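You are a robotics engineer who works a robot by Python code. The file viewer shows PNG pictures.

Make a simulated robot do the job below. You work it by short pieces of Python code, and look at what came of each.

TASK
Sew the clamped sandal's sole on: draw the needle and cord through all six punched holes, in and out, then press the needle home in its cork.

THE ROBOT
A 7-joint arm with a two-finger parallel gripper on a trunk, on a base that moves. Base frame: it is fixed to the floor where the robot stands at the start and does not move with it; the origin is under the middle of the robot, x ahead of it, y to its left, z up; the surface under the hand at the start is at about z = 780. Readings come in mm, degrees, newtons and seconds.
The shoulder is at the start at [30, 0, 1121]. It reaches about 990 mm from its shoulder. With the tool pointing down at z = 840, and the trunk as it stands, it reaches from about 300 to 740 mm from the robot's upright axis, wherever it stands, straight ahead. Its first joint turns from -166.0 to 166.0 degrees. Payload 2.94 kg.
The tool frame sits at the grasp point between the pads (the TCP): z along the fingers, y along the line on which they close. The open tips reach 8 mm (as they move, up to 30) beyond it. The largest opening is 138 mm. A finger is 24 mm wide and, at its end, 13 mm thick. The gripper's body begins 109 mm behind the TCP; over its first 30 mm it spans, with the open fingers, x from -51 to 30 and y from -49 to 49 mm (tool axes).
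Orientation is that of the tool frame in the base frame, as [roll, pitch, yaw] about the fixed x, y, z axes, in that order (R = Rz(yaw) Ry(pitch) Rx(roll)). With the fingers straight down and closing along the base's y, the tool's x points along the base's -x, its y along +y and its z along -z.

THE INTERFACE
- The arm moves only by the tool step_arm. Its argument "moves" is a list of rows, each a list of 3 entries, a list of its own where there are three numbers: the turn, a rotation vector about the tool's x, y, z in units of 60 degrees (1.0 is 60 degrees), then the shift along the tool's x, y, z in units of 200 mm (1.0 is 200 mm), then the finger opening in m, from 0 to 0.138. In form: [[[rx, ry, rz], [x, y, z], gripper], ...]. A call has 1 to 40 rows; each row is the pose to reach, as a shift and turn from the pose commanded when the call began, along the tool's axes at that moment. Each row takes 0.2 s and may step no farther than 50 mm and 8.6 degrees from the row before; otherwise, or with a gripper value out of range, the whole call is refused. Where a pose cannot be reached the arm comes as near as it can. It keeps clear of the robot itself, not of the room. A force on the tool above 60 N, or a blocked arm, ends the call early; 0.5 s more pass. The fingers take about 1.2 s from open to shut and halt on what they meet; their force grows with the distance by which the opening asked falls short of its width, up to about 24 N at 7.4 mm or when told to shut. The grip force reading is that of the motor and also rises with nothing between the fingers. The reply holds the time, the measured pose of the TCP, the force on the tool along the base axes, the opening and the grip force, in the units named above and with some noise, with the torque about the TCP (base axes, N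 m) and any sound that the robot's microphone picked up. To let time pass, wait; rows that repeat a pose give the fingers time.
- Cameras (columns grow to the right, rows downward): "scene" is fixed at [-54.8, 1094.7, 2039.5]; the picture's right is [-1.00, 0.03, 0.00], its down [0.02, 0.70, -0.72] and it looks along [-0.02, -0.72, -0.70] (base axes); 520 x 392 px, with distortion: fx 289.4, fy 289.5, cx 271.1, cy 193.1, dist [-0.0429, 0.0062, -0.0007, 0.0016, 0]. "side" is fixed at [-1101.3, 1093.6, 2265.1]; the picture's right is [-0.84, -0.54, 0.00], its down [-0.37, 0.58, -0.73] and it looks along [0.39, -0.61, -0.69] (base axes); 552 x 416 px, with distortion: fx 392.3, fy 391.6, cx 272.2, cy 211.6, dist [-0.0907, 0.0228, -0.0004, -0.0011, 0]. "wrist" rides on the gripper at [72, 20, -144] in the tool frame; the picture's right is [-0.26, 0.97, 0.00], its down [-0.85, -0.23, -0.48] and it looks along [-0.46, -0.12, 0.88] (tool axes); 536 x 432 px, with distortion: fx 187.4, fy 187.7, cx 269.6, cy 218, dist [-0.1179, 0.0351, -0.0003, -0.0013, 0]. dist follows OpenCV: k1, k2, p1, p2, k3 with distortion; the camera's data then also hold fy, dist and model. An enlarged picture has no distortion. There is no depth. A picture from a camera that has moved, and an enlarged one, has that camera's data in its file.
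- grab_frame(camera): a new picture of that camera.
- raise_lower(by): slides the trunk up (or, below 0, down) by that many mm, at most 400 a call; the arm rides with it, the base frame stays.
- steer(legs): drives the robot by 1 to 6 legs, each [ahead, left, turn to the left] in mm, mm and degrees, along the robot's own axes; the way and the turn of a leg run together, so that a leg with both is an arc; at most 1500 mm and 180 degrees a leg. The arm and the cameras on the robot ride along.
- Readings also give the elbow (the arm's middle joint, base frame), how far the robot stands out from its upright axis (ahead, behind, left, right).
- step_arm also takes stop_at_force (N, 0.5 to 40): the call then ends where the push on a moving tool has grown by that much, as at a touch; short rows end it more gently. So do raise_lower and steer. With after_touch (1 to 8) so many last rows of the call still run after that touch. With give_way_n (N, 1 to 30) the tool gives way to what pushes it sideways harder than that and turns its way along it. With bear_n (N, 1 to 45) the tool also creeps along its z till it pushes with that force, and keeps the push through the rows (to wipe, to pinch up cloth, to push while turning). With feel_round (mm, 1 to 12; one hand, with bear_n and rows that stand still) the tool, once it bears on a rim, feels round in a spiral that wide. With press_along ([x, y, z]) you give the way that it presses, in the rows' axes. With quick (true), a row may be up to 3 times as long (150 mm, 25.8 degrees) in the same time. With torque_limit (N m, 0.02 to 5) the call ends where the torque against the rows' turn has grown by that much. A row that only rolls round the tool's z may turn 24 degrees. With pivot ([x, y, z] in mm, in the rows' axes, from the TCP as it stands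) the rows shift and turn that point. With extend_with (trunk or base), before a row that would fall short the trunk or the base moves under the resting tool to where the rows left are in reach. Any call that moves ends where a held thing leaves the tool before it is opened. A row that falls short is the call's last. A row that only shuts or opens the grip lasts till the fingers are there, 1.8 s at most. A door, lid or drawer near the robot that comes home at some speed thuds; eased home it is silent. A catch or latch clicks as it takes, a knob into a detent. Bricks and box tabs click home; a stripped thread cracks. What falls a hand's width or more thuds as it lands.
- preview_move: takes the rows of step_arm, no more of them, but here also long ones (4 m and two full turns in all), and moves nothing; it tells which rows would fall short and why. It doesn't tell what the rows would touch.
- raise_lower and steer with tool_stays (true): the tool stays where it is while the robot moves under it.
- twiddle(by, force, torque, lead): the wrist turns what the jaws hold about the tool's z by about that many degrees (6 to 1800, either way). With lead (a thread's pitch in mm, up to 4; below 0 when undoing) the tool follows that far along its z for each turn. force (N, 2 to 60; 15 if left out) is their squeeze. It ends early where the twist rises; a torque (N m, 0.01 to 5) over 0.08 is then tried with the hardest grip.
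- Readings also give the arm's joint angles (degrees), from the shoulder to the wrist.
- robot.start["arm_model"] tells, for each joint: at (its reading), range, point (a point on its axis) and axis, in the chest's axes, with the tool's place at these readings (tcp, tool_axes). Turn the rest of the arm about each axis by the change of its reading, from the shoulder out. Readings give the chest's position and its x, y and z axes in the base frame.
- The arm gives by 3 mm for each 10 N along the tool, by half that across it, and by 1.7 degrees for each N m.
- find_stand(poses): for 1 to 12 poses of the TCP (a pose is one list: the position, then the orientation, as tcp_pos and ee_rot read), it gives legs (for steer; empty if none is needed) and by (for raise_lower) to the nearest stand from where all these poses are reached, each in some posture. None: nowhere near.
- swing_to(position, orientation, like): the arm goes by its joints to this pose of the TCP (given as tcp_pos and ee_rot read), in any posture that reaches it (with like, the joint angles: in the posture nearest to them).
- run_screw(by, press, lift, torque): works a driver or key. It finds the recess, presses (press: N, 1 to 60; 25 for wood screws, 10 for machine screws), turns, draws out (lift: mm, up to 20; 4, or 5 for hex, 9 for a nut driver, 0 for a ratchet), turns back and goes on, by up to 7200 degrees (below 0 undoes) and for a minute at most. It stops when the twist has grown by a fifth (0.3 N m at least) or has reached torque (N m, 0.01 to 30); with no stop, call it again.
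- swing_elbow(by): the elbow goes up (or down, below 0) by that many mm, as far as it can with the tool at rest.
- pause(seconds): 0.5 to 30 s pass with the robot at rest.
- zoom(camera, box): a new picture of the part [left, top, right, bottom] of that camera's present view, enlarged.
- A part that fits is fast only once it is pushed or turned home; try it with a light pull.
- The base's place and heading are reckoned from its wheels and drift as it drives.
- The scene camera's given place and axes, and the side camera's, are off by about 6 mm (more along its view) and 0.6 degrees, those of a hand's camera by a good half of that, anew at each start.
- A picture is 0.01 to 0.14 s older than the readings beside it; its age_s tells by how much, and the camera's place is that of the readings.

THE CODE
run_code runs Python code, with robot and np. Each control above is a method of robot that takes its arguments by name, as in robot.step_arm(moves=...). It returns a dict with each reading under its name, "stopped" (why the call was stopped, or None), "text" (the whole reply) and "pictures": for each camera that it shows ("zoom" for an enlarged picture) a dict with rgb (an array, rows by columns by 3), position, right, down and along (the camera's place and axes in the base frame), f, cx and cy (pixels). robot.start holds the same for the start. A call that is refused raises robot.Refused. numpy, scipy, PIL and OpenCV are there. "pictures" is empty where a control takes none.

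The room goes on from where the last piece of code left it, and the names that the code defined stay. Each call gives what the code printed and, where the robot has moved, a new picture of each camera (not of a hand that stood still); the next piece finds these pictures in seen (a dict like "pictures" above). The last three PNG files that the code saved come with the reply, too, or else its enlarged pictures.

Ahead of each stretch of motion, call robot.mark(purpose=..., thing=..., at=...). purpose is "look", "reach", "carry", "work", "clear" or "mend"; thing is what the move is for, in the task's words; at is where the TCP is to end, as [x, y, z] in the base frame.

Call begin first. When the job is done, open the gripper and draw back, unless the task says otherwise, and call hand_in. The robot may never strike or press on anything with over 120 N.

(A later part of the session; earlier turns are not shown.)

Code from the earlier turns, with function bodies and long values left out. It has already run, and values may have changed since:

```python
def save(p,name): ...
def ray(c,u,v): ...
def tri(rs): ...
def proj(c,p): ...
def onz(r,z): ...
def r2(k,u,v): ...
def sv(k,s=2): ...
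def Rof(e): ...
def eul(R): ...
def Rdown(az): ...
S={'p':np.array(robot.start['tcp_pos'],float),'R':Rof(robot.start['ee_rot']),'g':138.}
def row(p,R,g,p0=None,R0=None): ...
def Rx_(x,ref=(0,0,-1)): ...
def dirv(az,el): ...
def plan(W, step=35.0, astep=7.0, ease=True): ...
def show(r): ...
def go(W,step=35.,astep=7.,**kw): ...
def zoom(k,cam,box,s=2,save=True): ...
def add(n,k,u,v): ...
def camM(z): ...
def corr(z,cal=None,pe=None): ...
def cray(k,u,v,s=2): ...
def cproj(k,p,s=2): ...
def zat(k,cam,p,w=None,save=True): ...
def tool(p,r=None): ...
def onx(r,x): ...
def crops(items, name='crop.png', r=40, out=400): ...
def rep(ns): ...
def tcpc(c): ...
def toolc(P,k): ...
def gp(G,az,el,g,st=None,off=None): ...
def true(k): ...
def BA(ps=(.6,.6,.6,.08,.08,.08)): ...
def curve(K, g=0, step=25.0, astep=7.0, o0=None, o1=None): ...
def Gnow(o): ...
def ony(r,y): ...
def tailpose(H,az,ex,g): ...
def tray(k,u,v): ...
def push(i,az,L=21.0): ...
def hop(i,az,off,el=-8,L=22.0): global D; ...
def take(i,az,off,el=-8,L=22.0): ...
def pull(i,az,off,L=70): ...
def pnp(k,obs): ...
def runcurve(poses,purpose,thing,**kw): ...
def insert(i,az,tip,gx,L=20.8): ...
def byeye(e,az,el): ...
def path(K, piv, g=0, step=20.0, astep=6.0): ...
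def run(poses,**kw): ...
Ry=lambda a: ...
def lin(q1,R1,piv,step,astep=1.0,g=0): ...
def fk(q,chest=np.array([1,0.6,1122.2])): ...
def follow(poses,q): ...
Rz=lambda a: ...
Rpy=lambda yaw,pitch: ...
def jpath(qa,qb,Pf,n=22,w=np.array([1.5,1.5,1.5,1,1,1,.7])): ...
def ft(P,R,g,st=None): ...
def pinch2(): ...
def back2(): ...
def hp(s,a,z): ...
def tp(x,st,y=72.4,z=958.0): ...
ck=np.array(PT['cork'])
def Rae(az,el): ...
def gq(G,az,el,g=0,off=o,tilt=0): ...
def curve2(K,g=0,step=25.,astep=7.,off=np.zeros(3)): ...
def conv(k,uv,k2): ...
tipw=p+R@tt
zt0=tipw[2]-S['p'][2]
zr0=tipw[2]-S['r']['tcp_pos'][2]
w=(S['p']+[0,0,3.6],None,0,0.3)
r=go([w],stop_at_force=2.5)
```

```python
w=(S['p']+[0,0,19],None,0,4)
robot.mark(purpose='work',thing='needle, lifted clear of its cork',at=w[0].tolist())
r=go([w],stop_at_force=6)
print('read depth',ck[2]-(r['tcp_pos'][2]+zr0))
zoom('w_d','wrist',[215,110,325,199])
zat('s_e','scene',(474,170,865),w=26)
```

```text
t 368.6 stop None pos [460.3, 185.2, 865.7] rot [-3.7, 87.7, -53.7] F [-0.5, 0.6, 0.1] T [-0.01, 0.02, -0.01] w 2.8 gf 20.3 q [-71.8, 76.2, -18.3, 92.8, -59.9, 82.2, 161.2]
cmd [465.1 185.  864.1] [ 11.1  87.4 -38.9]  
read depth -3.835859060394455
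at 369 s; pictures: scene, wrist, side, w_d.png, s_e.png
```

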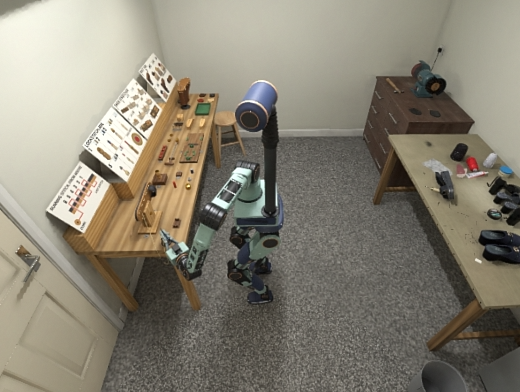

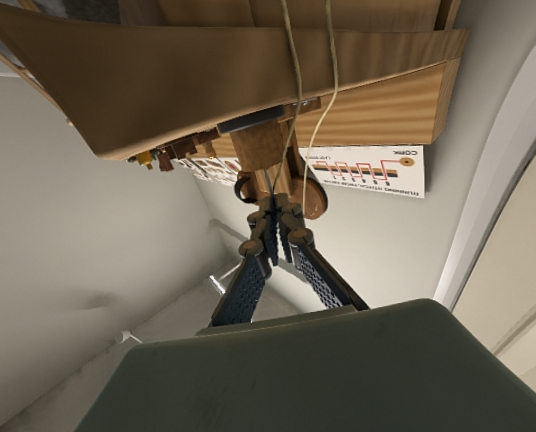

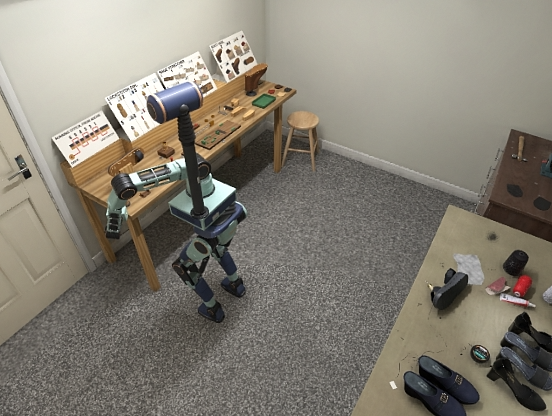

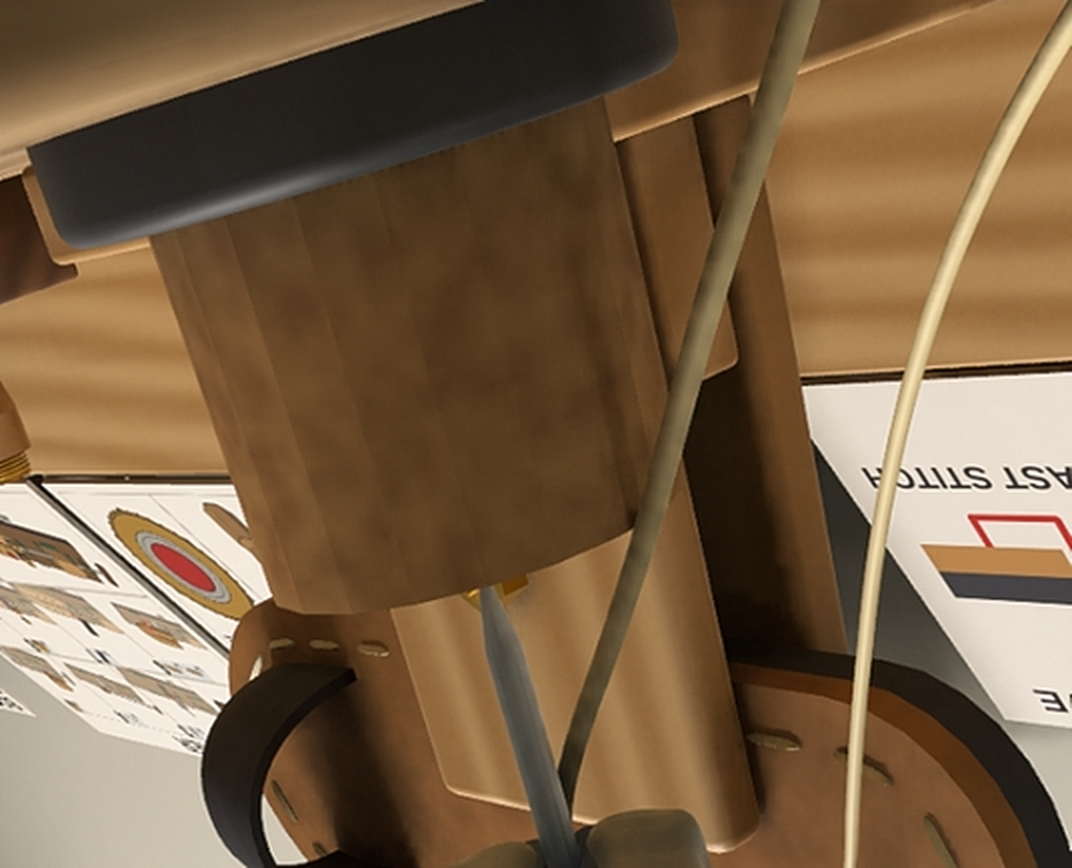

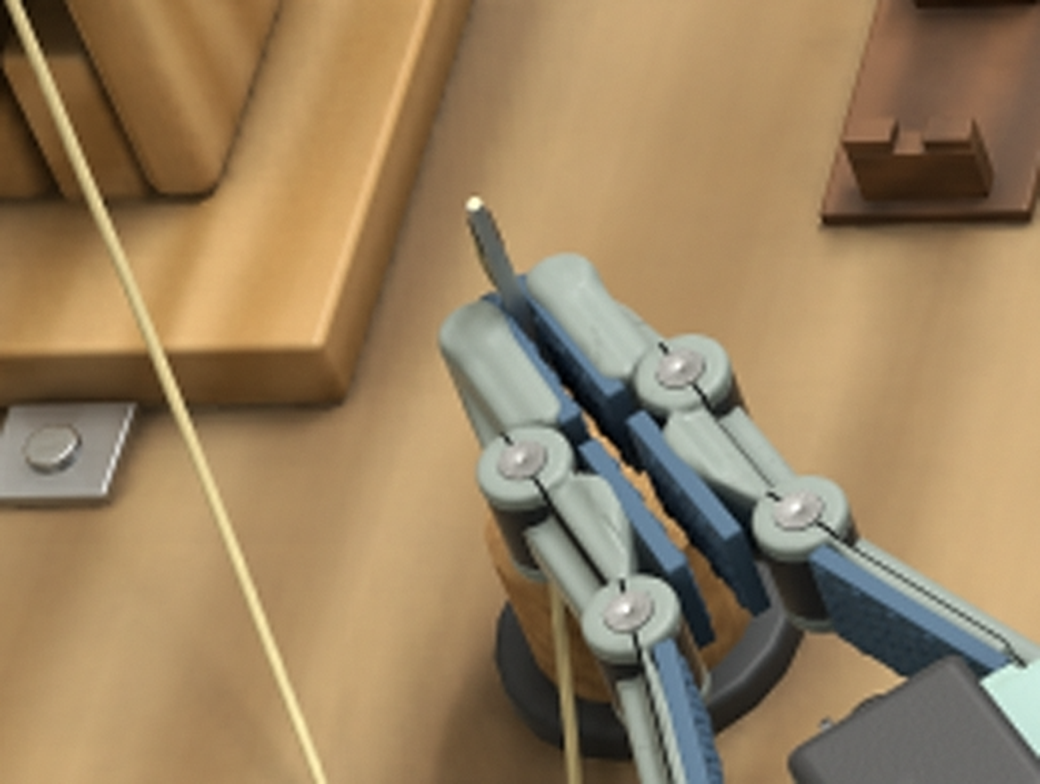

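```python
p0=S['p']+[0.3,0.3,0]
W=[(p0+[0,0,-14],None,0,2),(p0+[0,0,-26],None,0,1.2)]
robot.mark(purpose='work',thing='needle home in its cork',at=(p0+[0,0,-19.5]).tolist())
r=go(W,stop_at_force=8)
print('read depth',ck[2]-(r['tcp_pos'][2]+zr0));print(r.get('heard'))
zoom('w_d','wrist',[215,135,325,224])
zat('s_e','scene',(474,170,850),w=30)
```

```text
t 372.5 stop stopped in row 17: the force on the tool changed by as much as was asked; the commanded pose now lies on the row's line, as far along as the tool got pos [460.6, 185.5, 845.9] rot [-2.0, 87.8, -52.2] F [-0.3, 0.0, 0.7] T [0.02, -0.02, 0.0] w 2.8 gf 21.1 q [-71.5, 79.2, -18.0, 90.2, -59.3, 82.2, 161.7]
cmd [465.4 185.3 844.1] [ 11.1  87.4 -38.9] snap 
read depth 15.964140939605613
snap
at 373 s; pictures: scene, wrist, side, w_d.png, s_e.png
```

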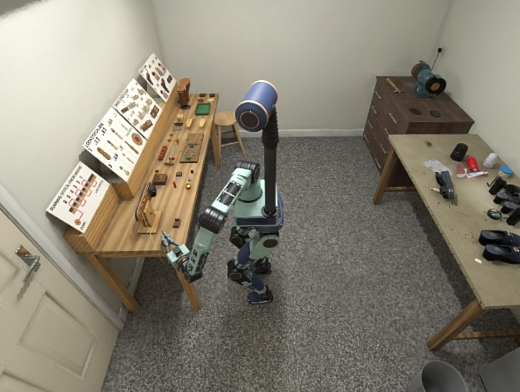

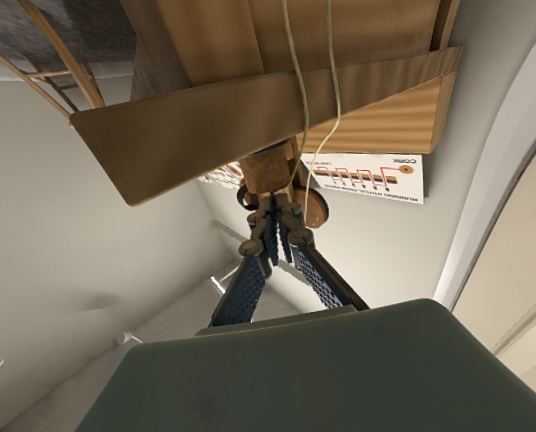

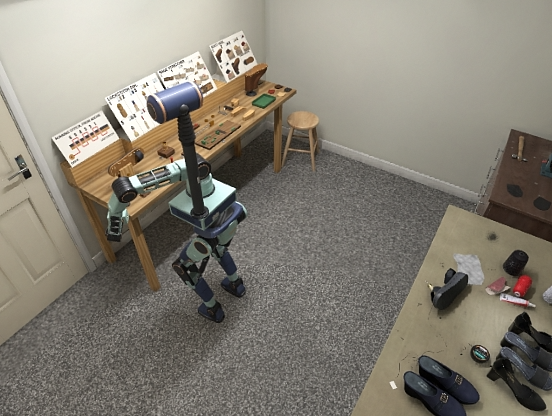

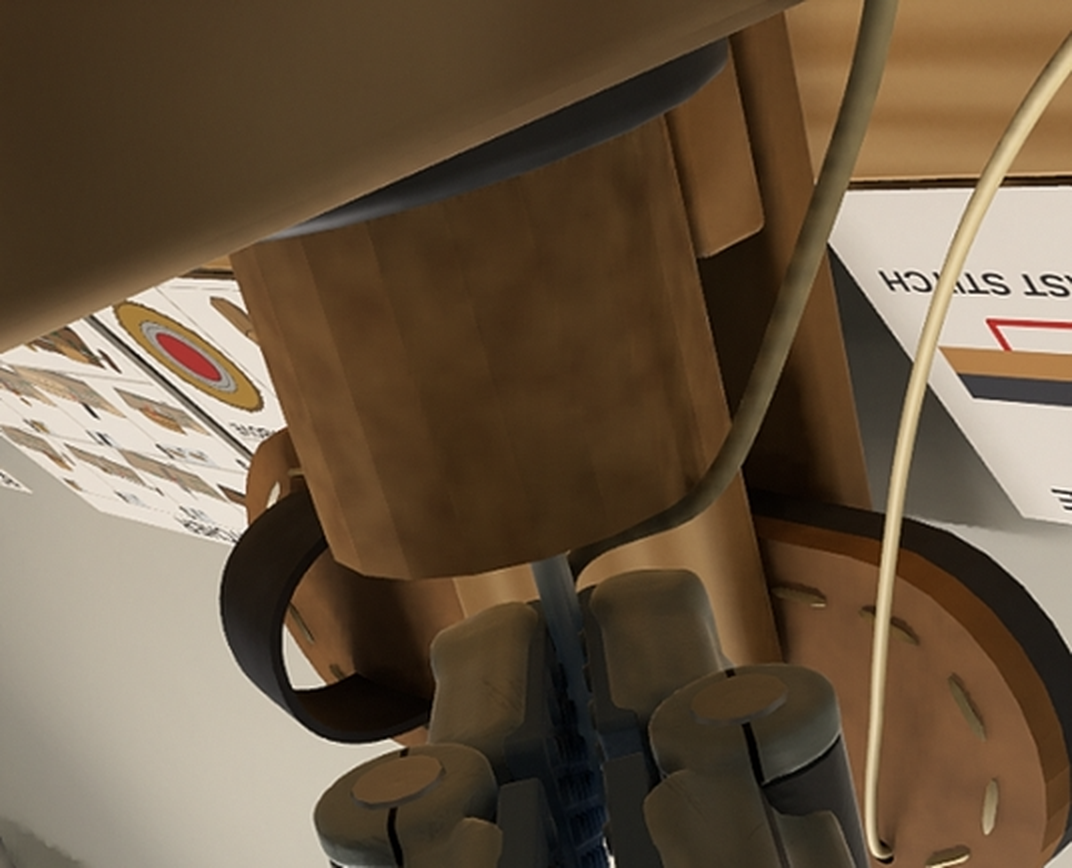

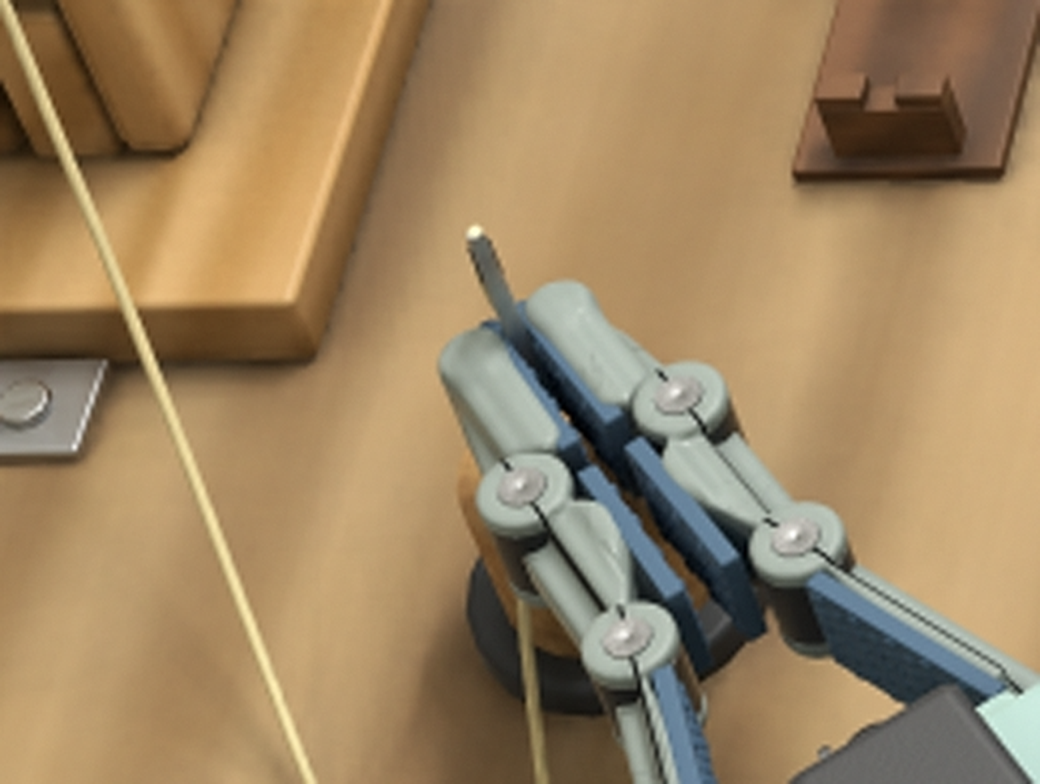

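```python
p0=S['p'].copy()
robot.mark(purpose='work',thing='needle in its cork, light pull',at=(p0+[0,0,.5]).tolist())
r=run([(p0+[0,0,z],S['R'],0) for z in (.25,.5,.5,.5,.5)])
print(r['text'])
zoom('w_d','wrist',[215,135,325,224])
```

```text
t 373.6 stop None pos [460.6, 185.4, 845.9] rot [-2.4, 87.8, -52.5] F [0.4, -0.3, 0.3] T [0.01, -0.02, -0.03] w 2.8 gf 20.9 q [-71.5, 79.2, -18.0, 90.2, -59.3, 82.2, 161.7]
cmd [465.4 185.3 844.6] [ 11.1  87.4 -38.9]  [0.42, -0.02, 0.43]
t: 373.6
tcp_pos: [460.6, 185.4, 845.9]
ee_rot: [-2.4, 87.8, -52.5]
ft_force: [0.4, -0.3, 0.3]
mean force: [0.42, -0.02, 0.43]
torque: [0.01, -0.02, -0.03]
grip_width: 2.8
grip_force: 20.9
joint angles: [-71.5, 79.2, -18.0, 90.2, -59.3, 82.2, 161.7]
elbow: [154.2, 334.3, 1156.0]
joints allow a turn about the tool's z of: [60.0, -340.0]
trunk travel left (down, up): [-341.0, 113.0]
robot x, y, heading: [0.3, -2.4, 0.1]
stands out: [489.0, 283.0, 448.0, 283.0]
chest position: [0.1, 0.5, 1120.9]
chest axes: [[1.0, 0.0, 0.0], [0.0, 1.0, 0.0], [0.0, 0.0, 1.0]]
at 374 s; pictures: scene, wrist, side, w_d.png
```

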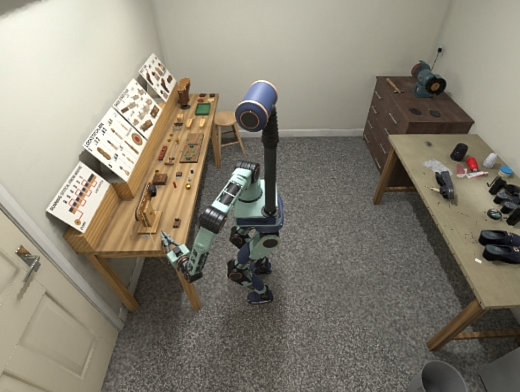

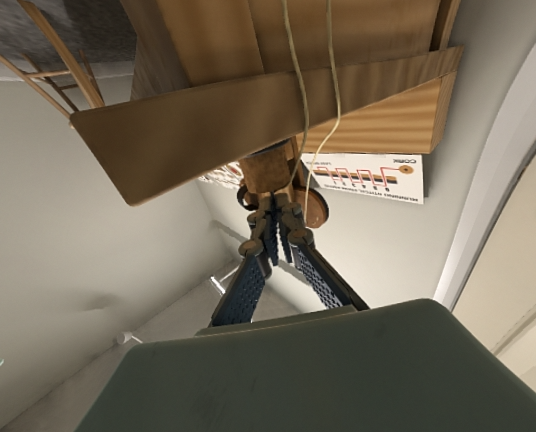

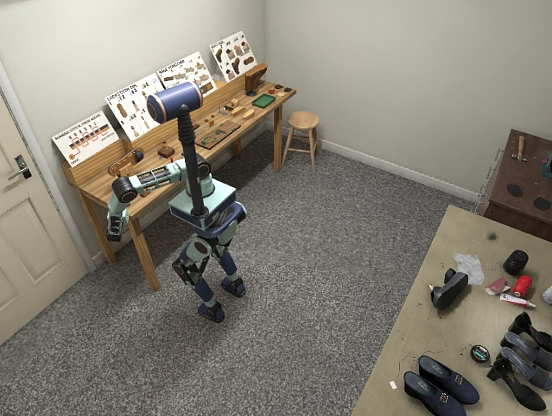

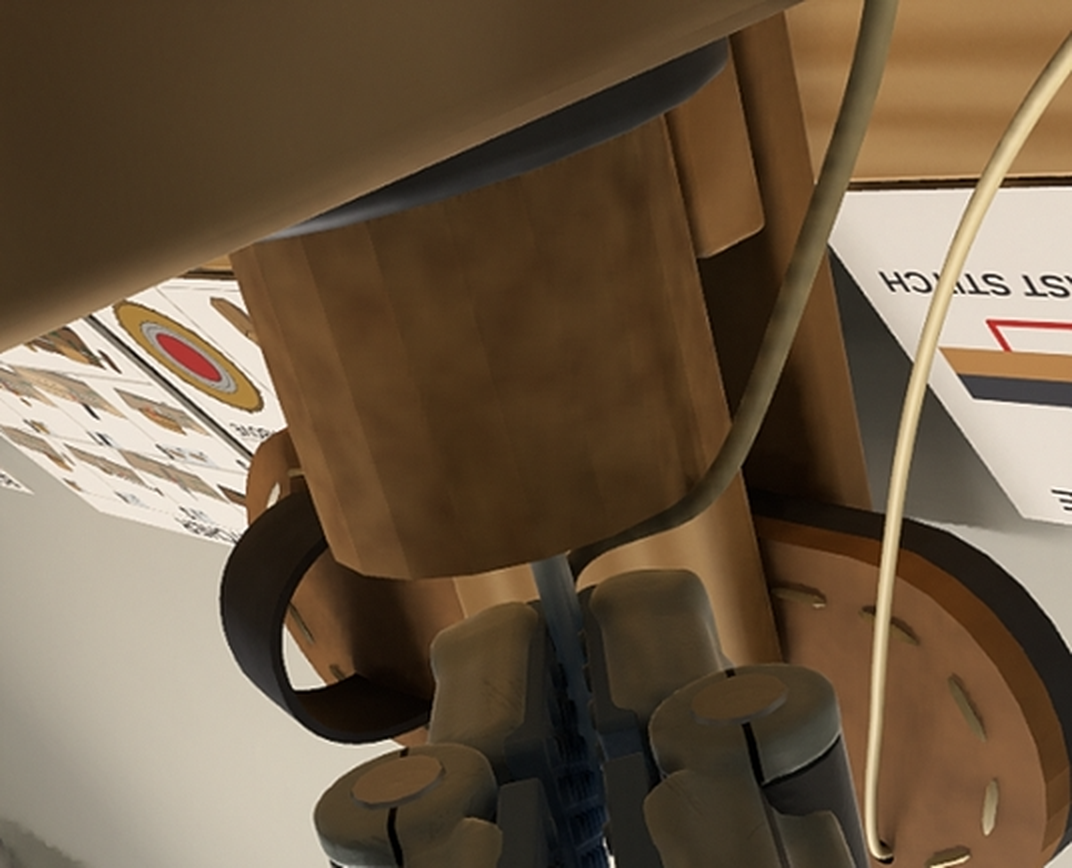

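```python
p0=S['p'].copy()
robot.mark(purpose='work',thing='needle in its cork, light pull',at=(p0+[0,0,.35]).tolist())
r=run([(p0+[0,0,z],S['R'],0) for z in (.2,.35,.35,.35,.35)])
print(r.get('heard'))
```

```text
t 374.7 stop None pos [460.6, 185.4, 845.9] rot [-2.4, 87.8, -52.5] F [-0.2, -0.6, 0.7] T [0.02, 0.01, 0.02] w 2.8 gf 20.6 q [-71.5, 79.2, -18.0, 90.2, -59.3, 82.2, 161.7]
cmd [465.4 185.3 844.9] [ 11.1  87.4 -38.9]  [0.39, -0.3, 0.41]
None
at 375 s; pictures: scene, wrist, side
```

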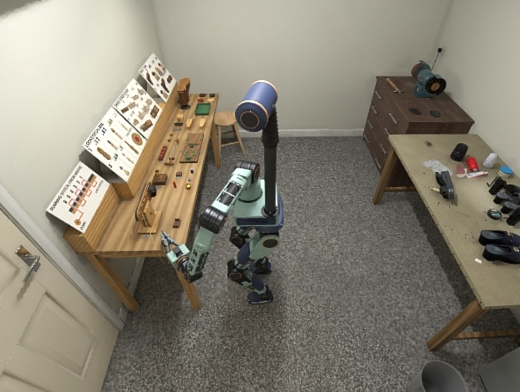

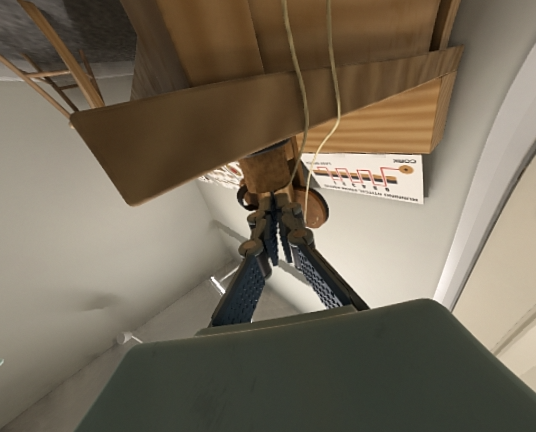

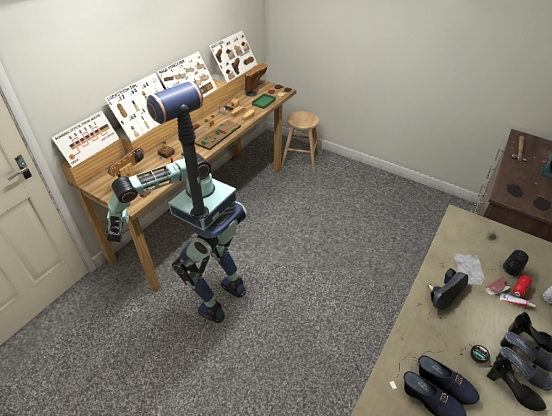

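```python
p0=S['p'].copy();b=dirv(130,0)
robot.mark(purpose='clear',thing='needle in its cork',at=(p0+120*b+[0,0,90]).tolist())
r=run([(p0,S['R'],30)]);print(r.get('heard'))
r=run([(p0+s*b+[0,0,z],S['R'],30) for s,z in [(5,0),(16,0),(32,2),(50,10),(68,24),(86,42),(102,62),(114,80),(120,90)]]);print(r.get('heard'))
zoom('w_d','wrist',[170,60,370,221])
zat('s_e','scene',(520,90,880),w=87)
zat('d_e','side',(520,60,880),w=100)
```

```text
t 375.5 stop None pos [460.5, 185.5, 845.9] rot [-2.5, 87.8, -52.6] F [0.1, -0.5, 0.3] T [-0.01, 0.01, 0.03] w 30.1 gf 0.0 q [-71.5, 79.2, -18.0, 90.2, -59.3, 82.2, 161.7]
cmd [465.4 185.3 844.9] [ 11.1  87.4 -38.9]  [0.26, 0.16, 0.09]
None
t 377.8 stop None pos [383.7, 278.4, 937.0] rot [-3.7, 87.8, -53.7] F [0.1, 0.5, 0.6] T [0.01, 0.0, -0.01] w 30.1 gf 0.1 q [-80.8, 67.9, -15.1, 89.4, -53.7, 94.6, 152.9]
cmd [388.2 277.2 934.9] [ 11.1  87.4 -38.9]  
None
at 378 s; pictures: scene, wrist, side, w_d.png, s_e.png, d_e.png
```

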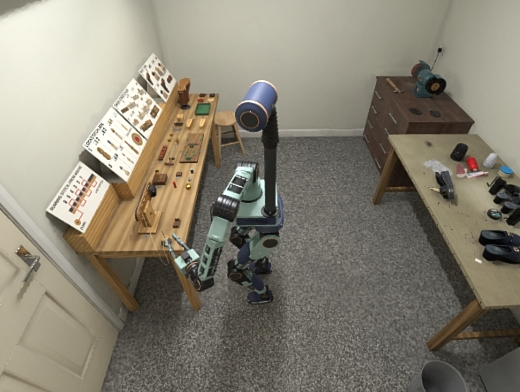

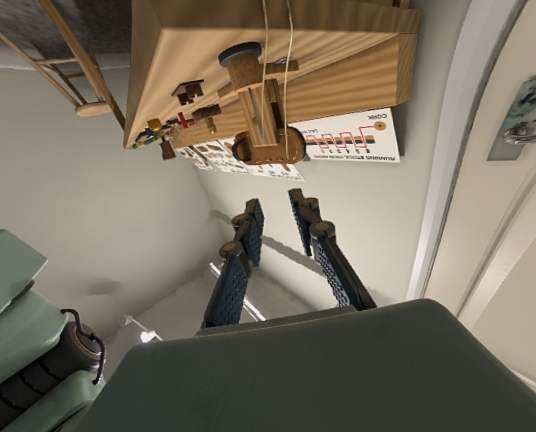

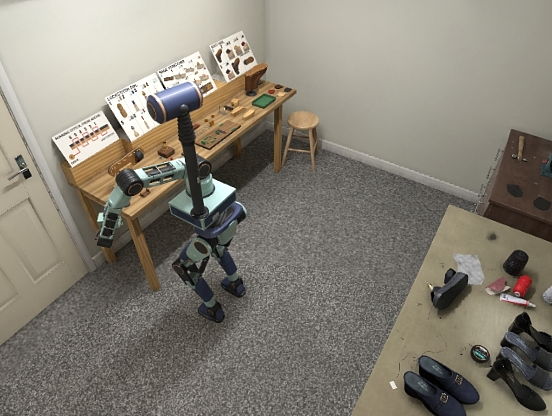

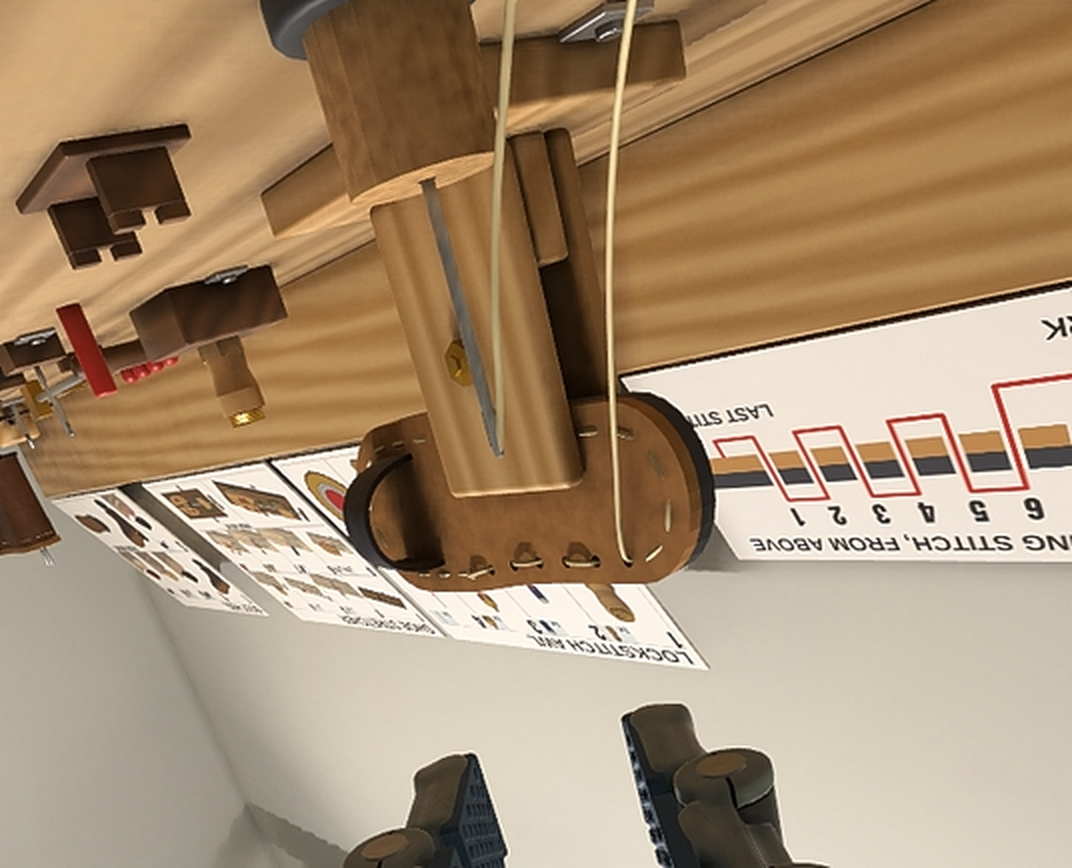

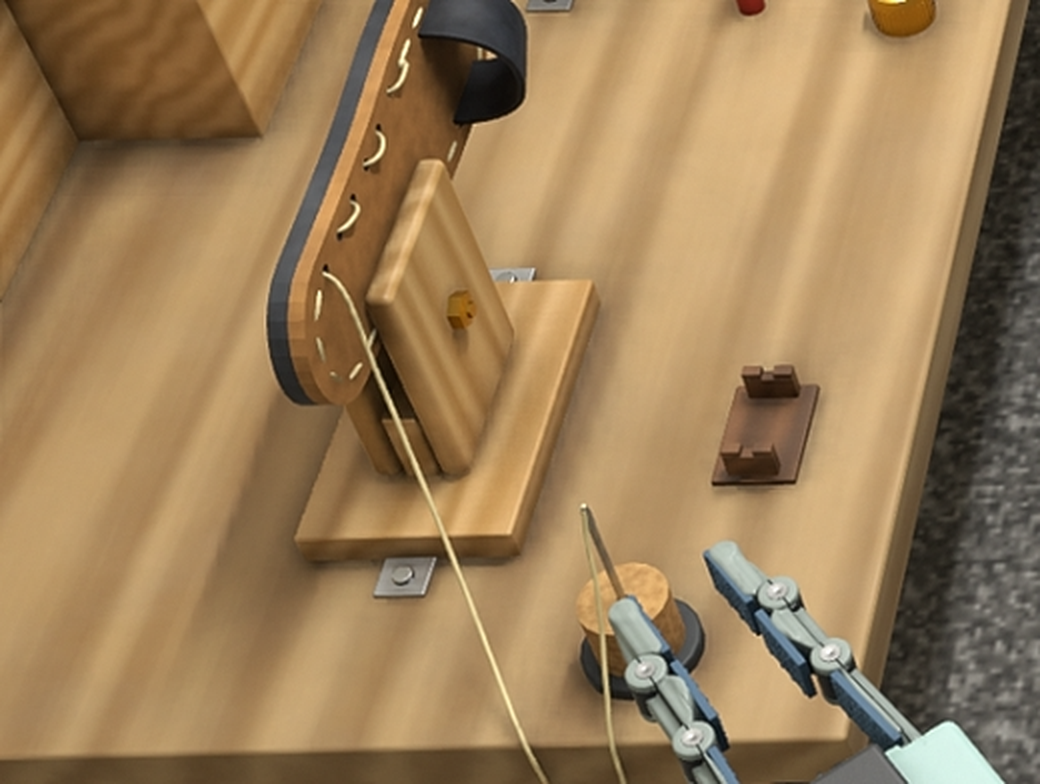

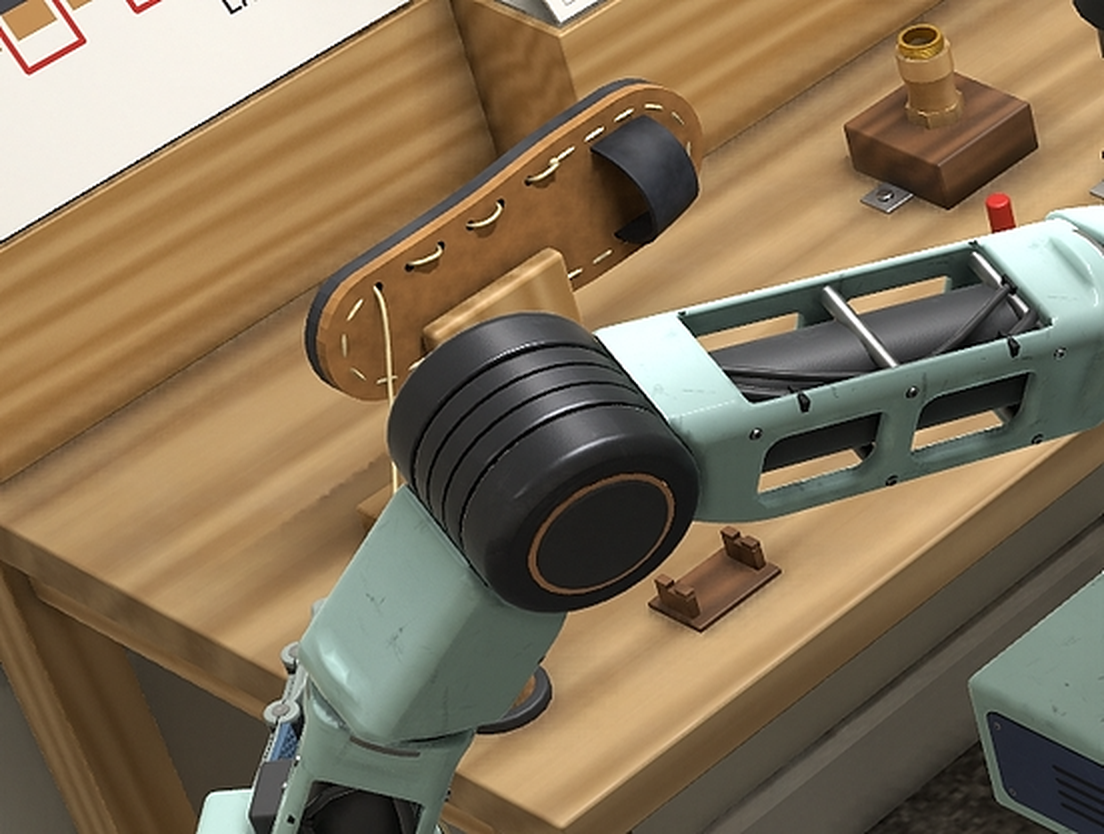

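```python
p,R=pnp('w_d',{'cork':(427,179),'h6':(628,560),'boltL':(608,33)})
e_,er=tri([cray('w_d',499,455),cray('s_e',584,507)]);v=e_-ck
print(e_,er,'lean',np.degrees(np.arctan2(np.hypot(*v[:2]),v[2])),'depth',81.5-np.linalg.norm(v))
zat('s_f','scene',(520,-60,820),w=190)
```

```text
res [-0.9  1.7 -0.6 -0.2  1.8 -1.4] true-cmd [-4.1  1.2  1.8] [ -1.3  87.9 -51.2]
[473.6 170.1 886.9] [0.035519465364913946, 0.035519465365045896] lean 0.6449807359551353 depth 15.50497080240956
at 378 s; pictures: s_f.png
```

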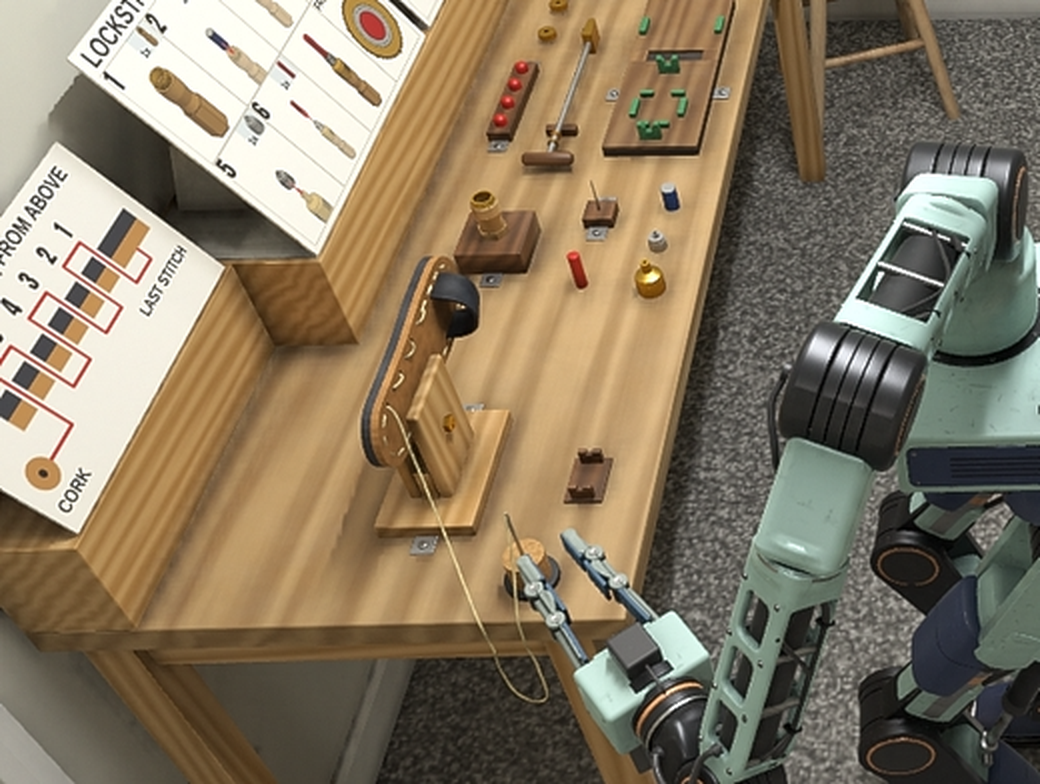

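Request:
hand_in()

```text
Handed in.
```

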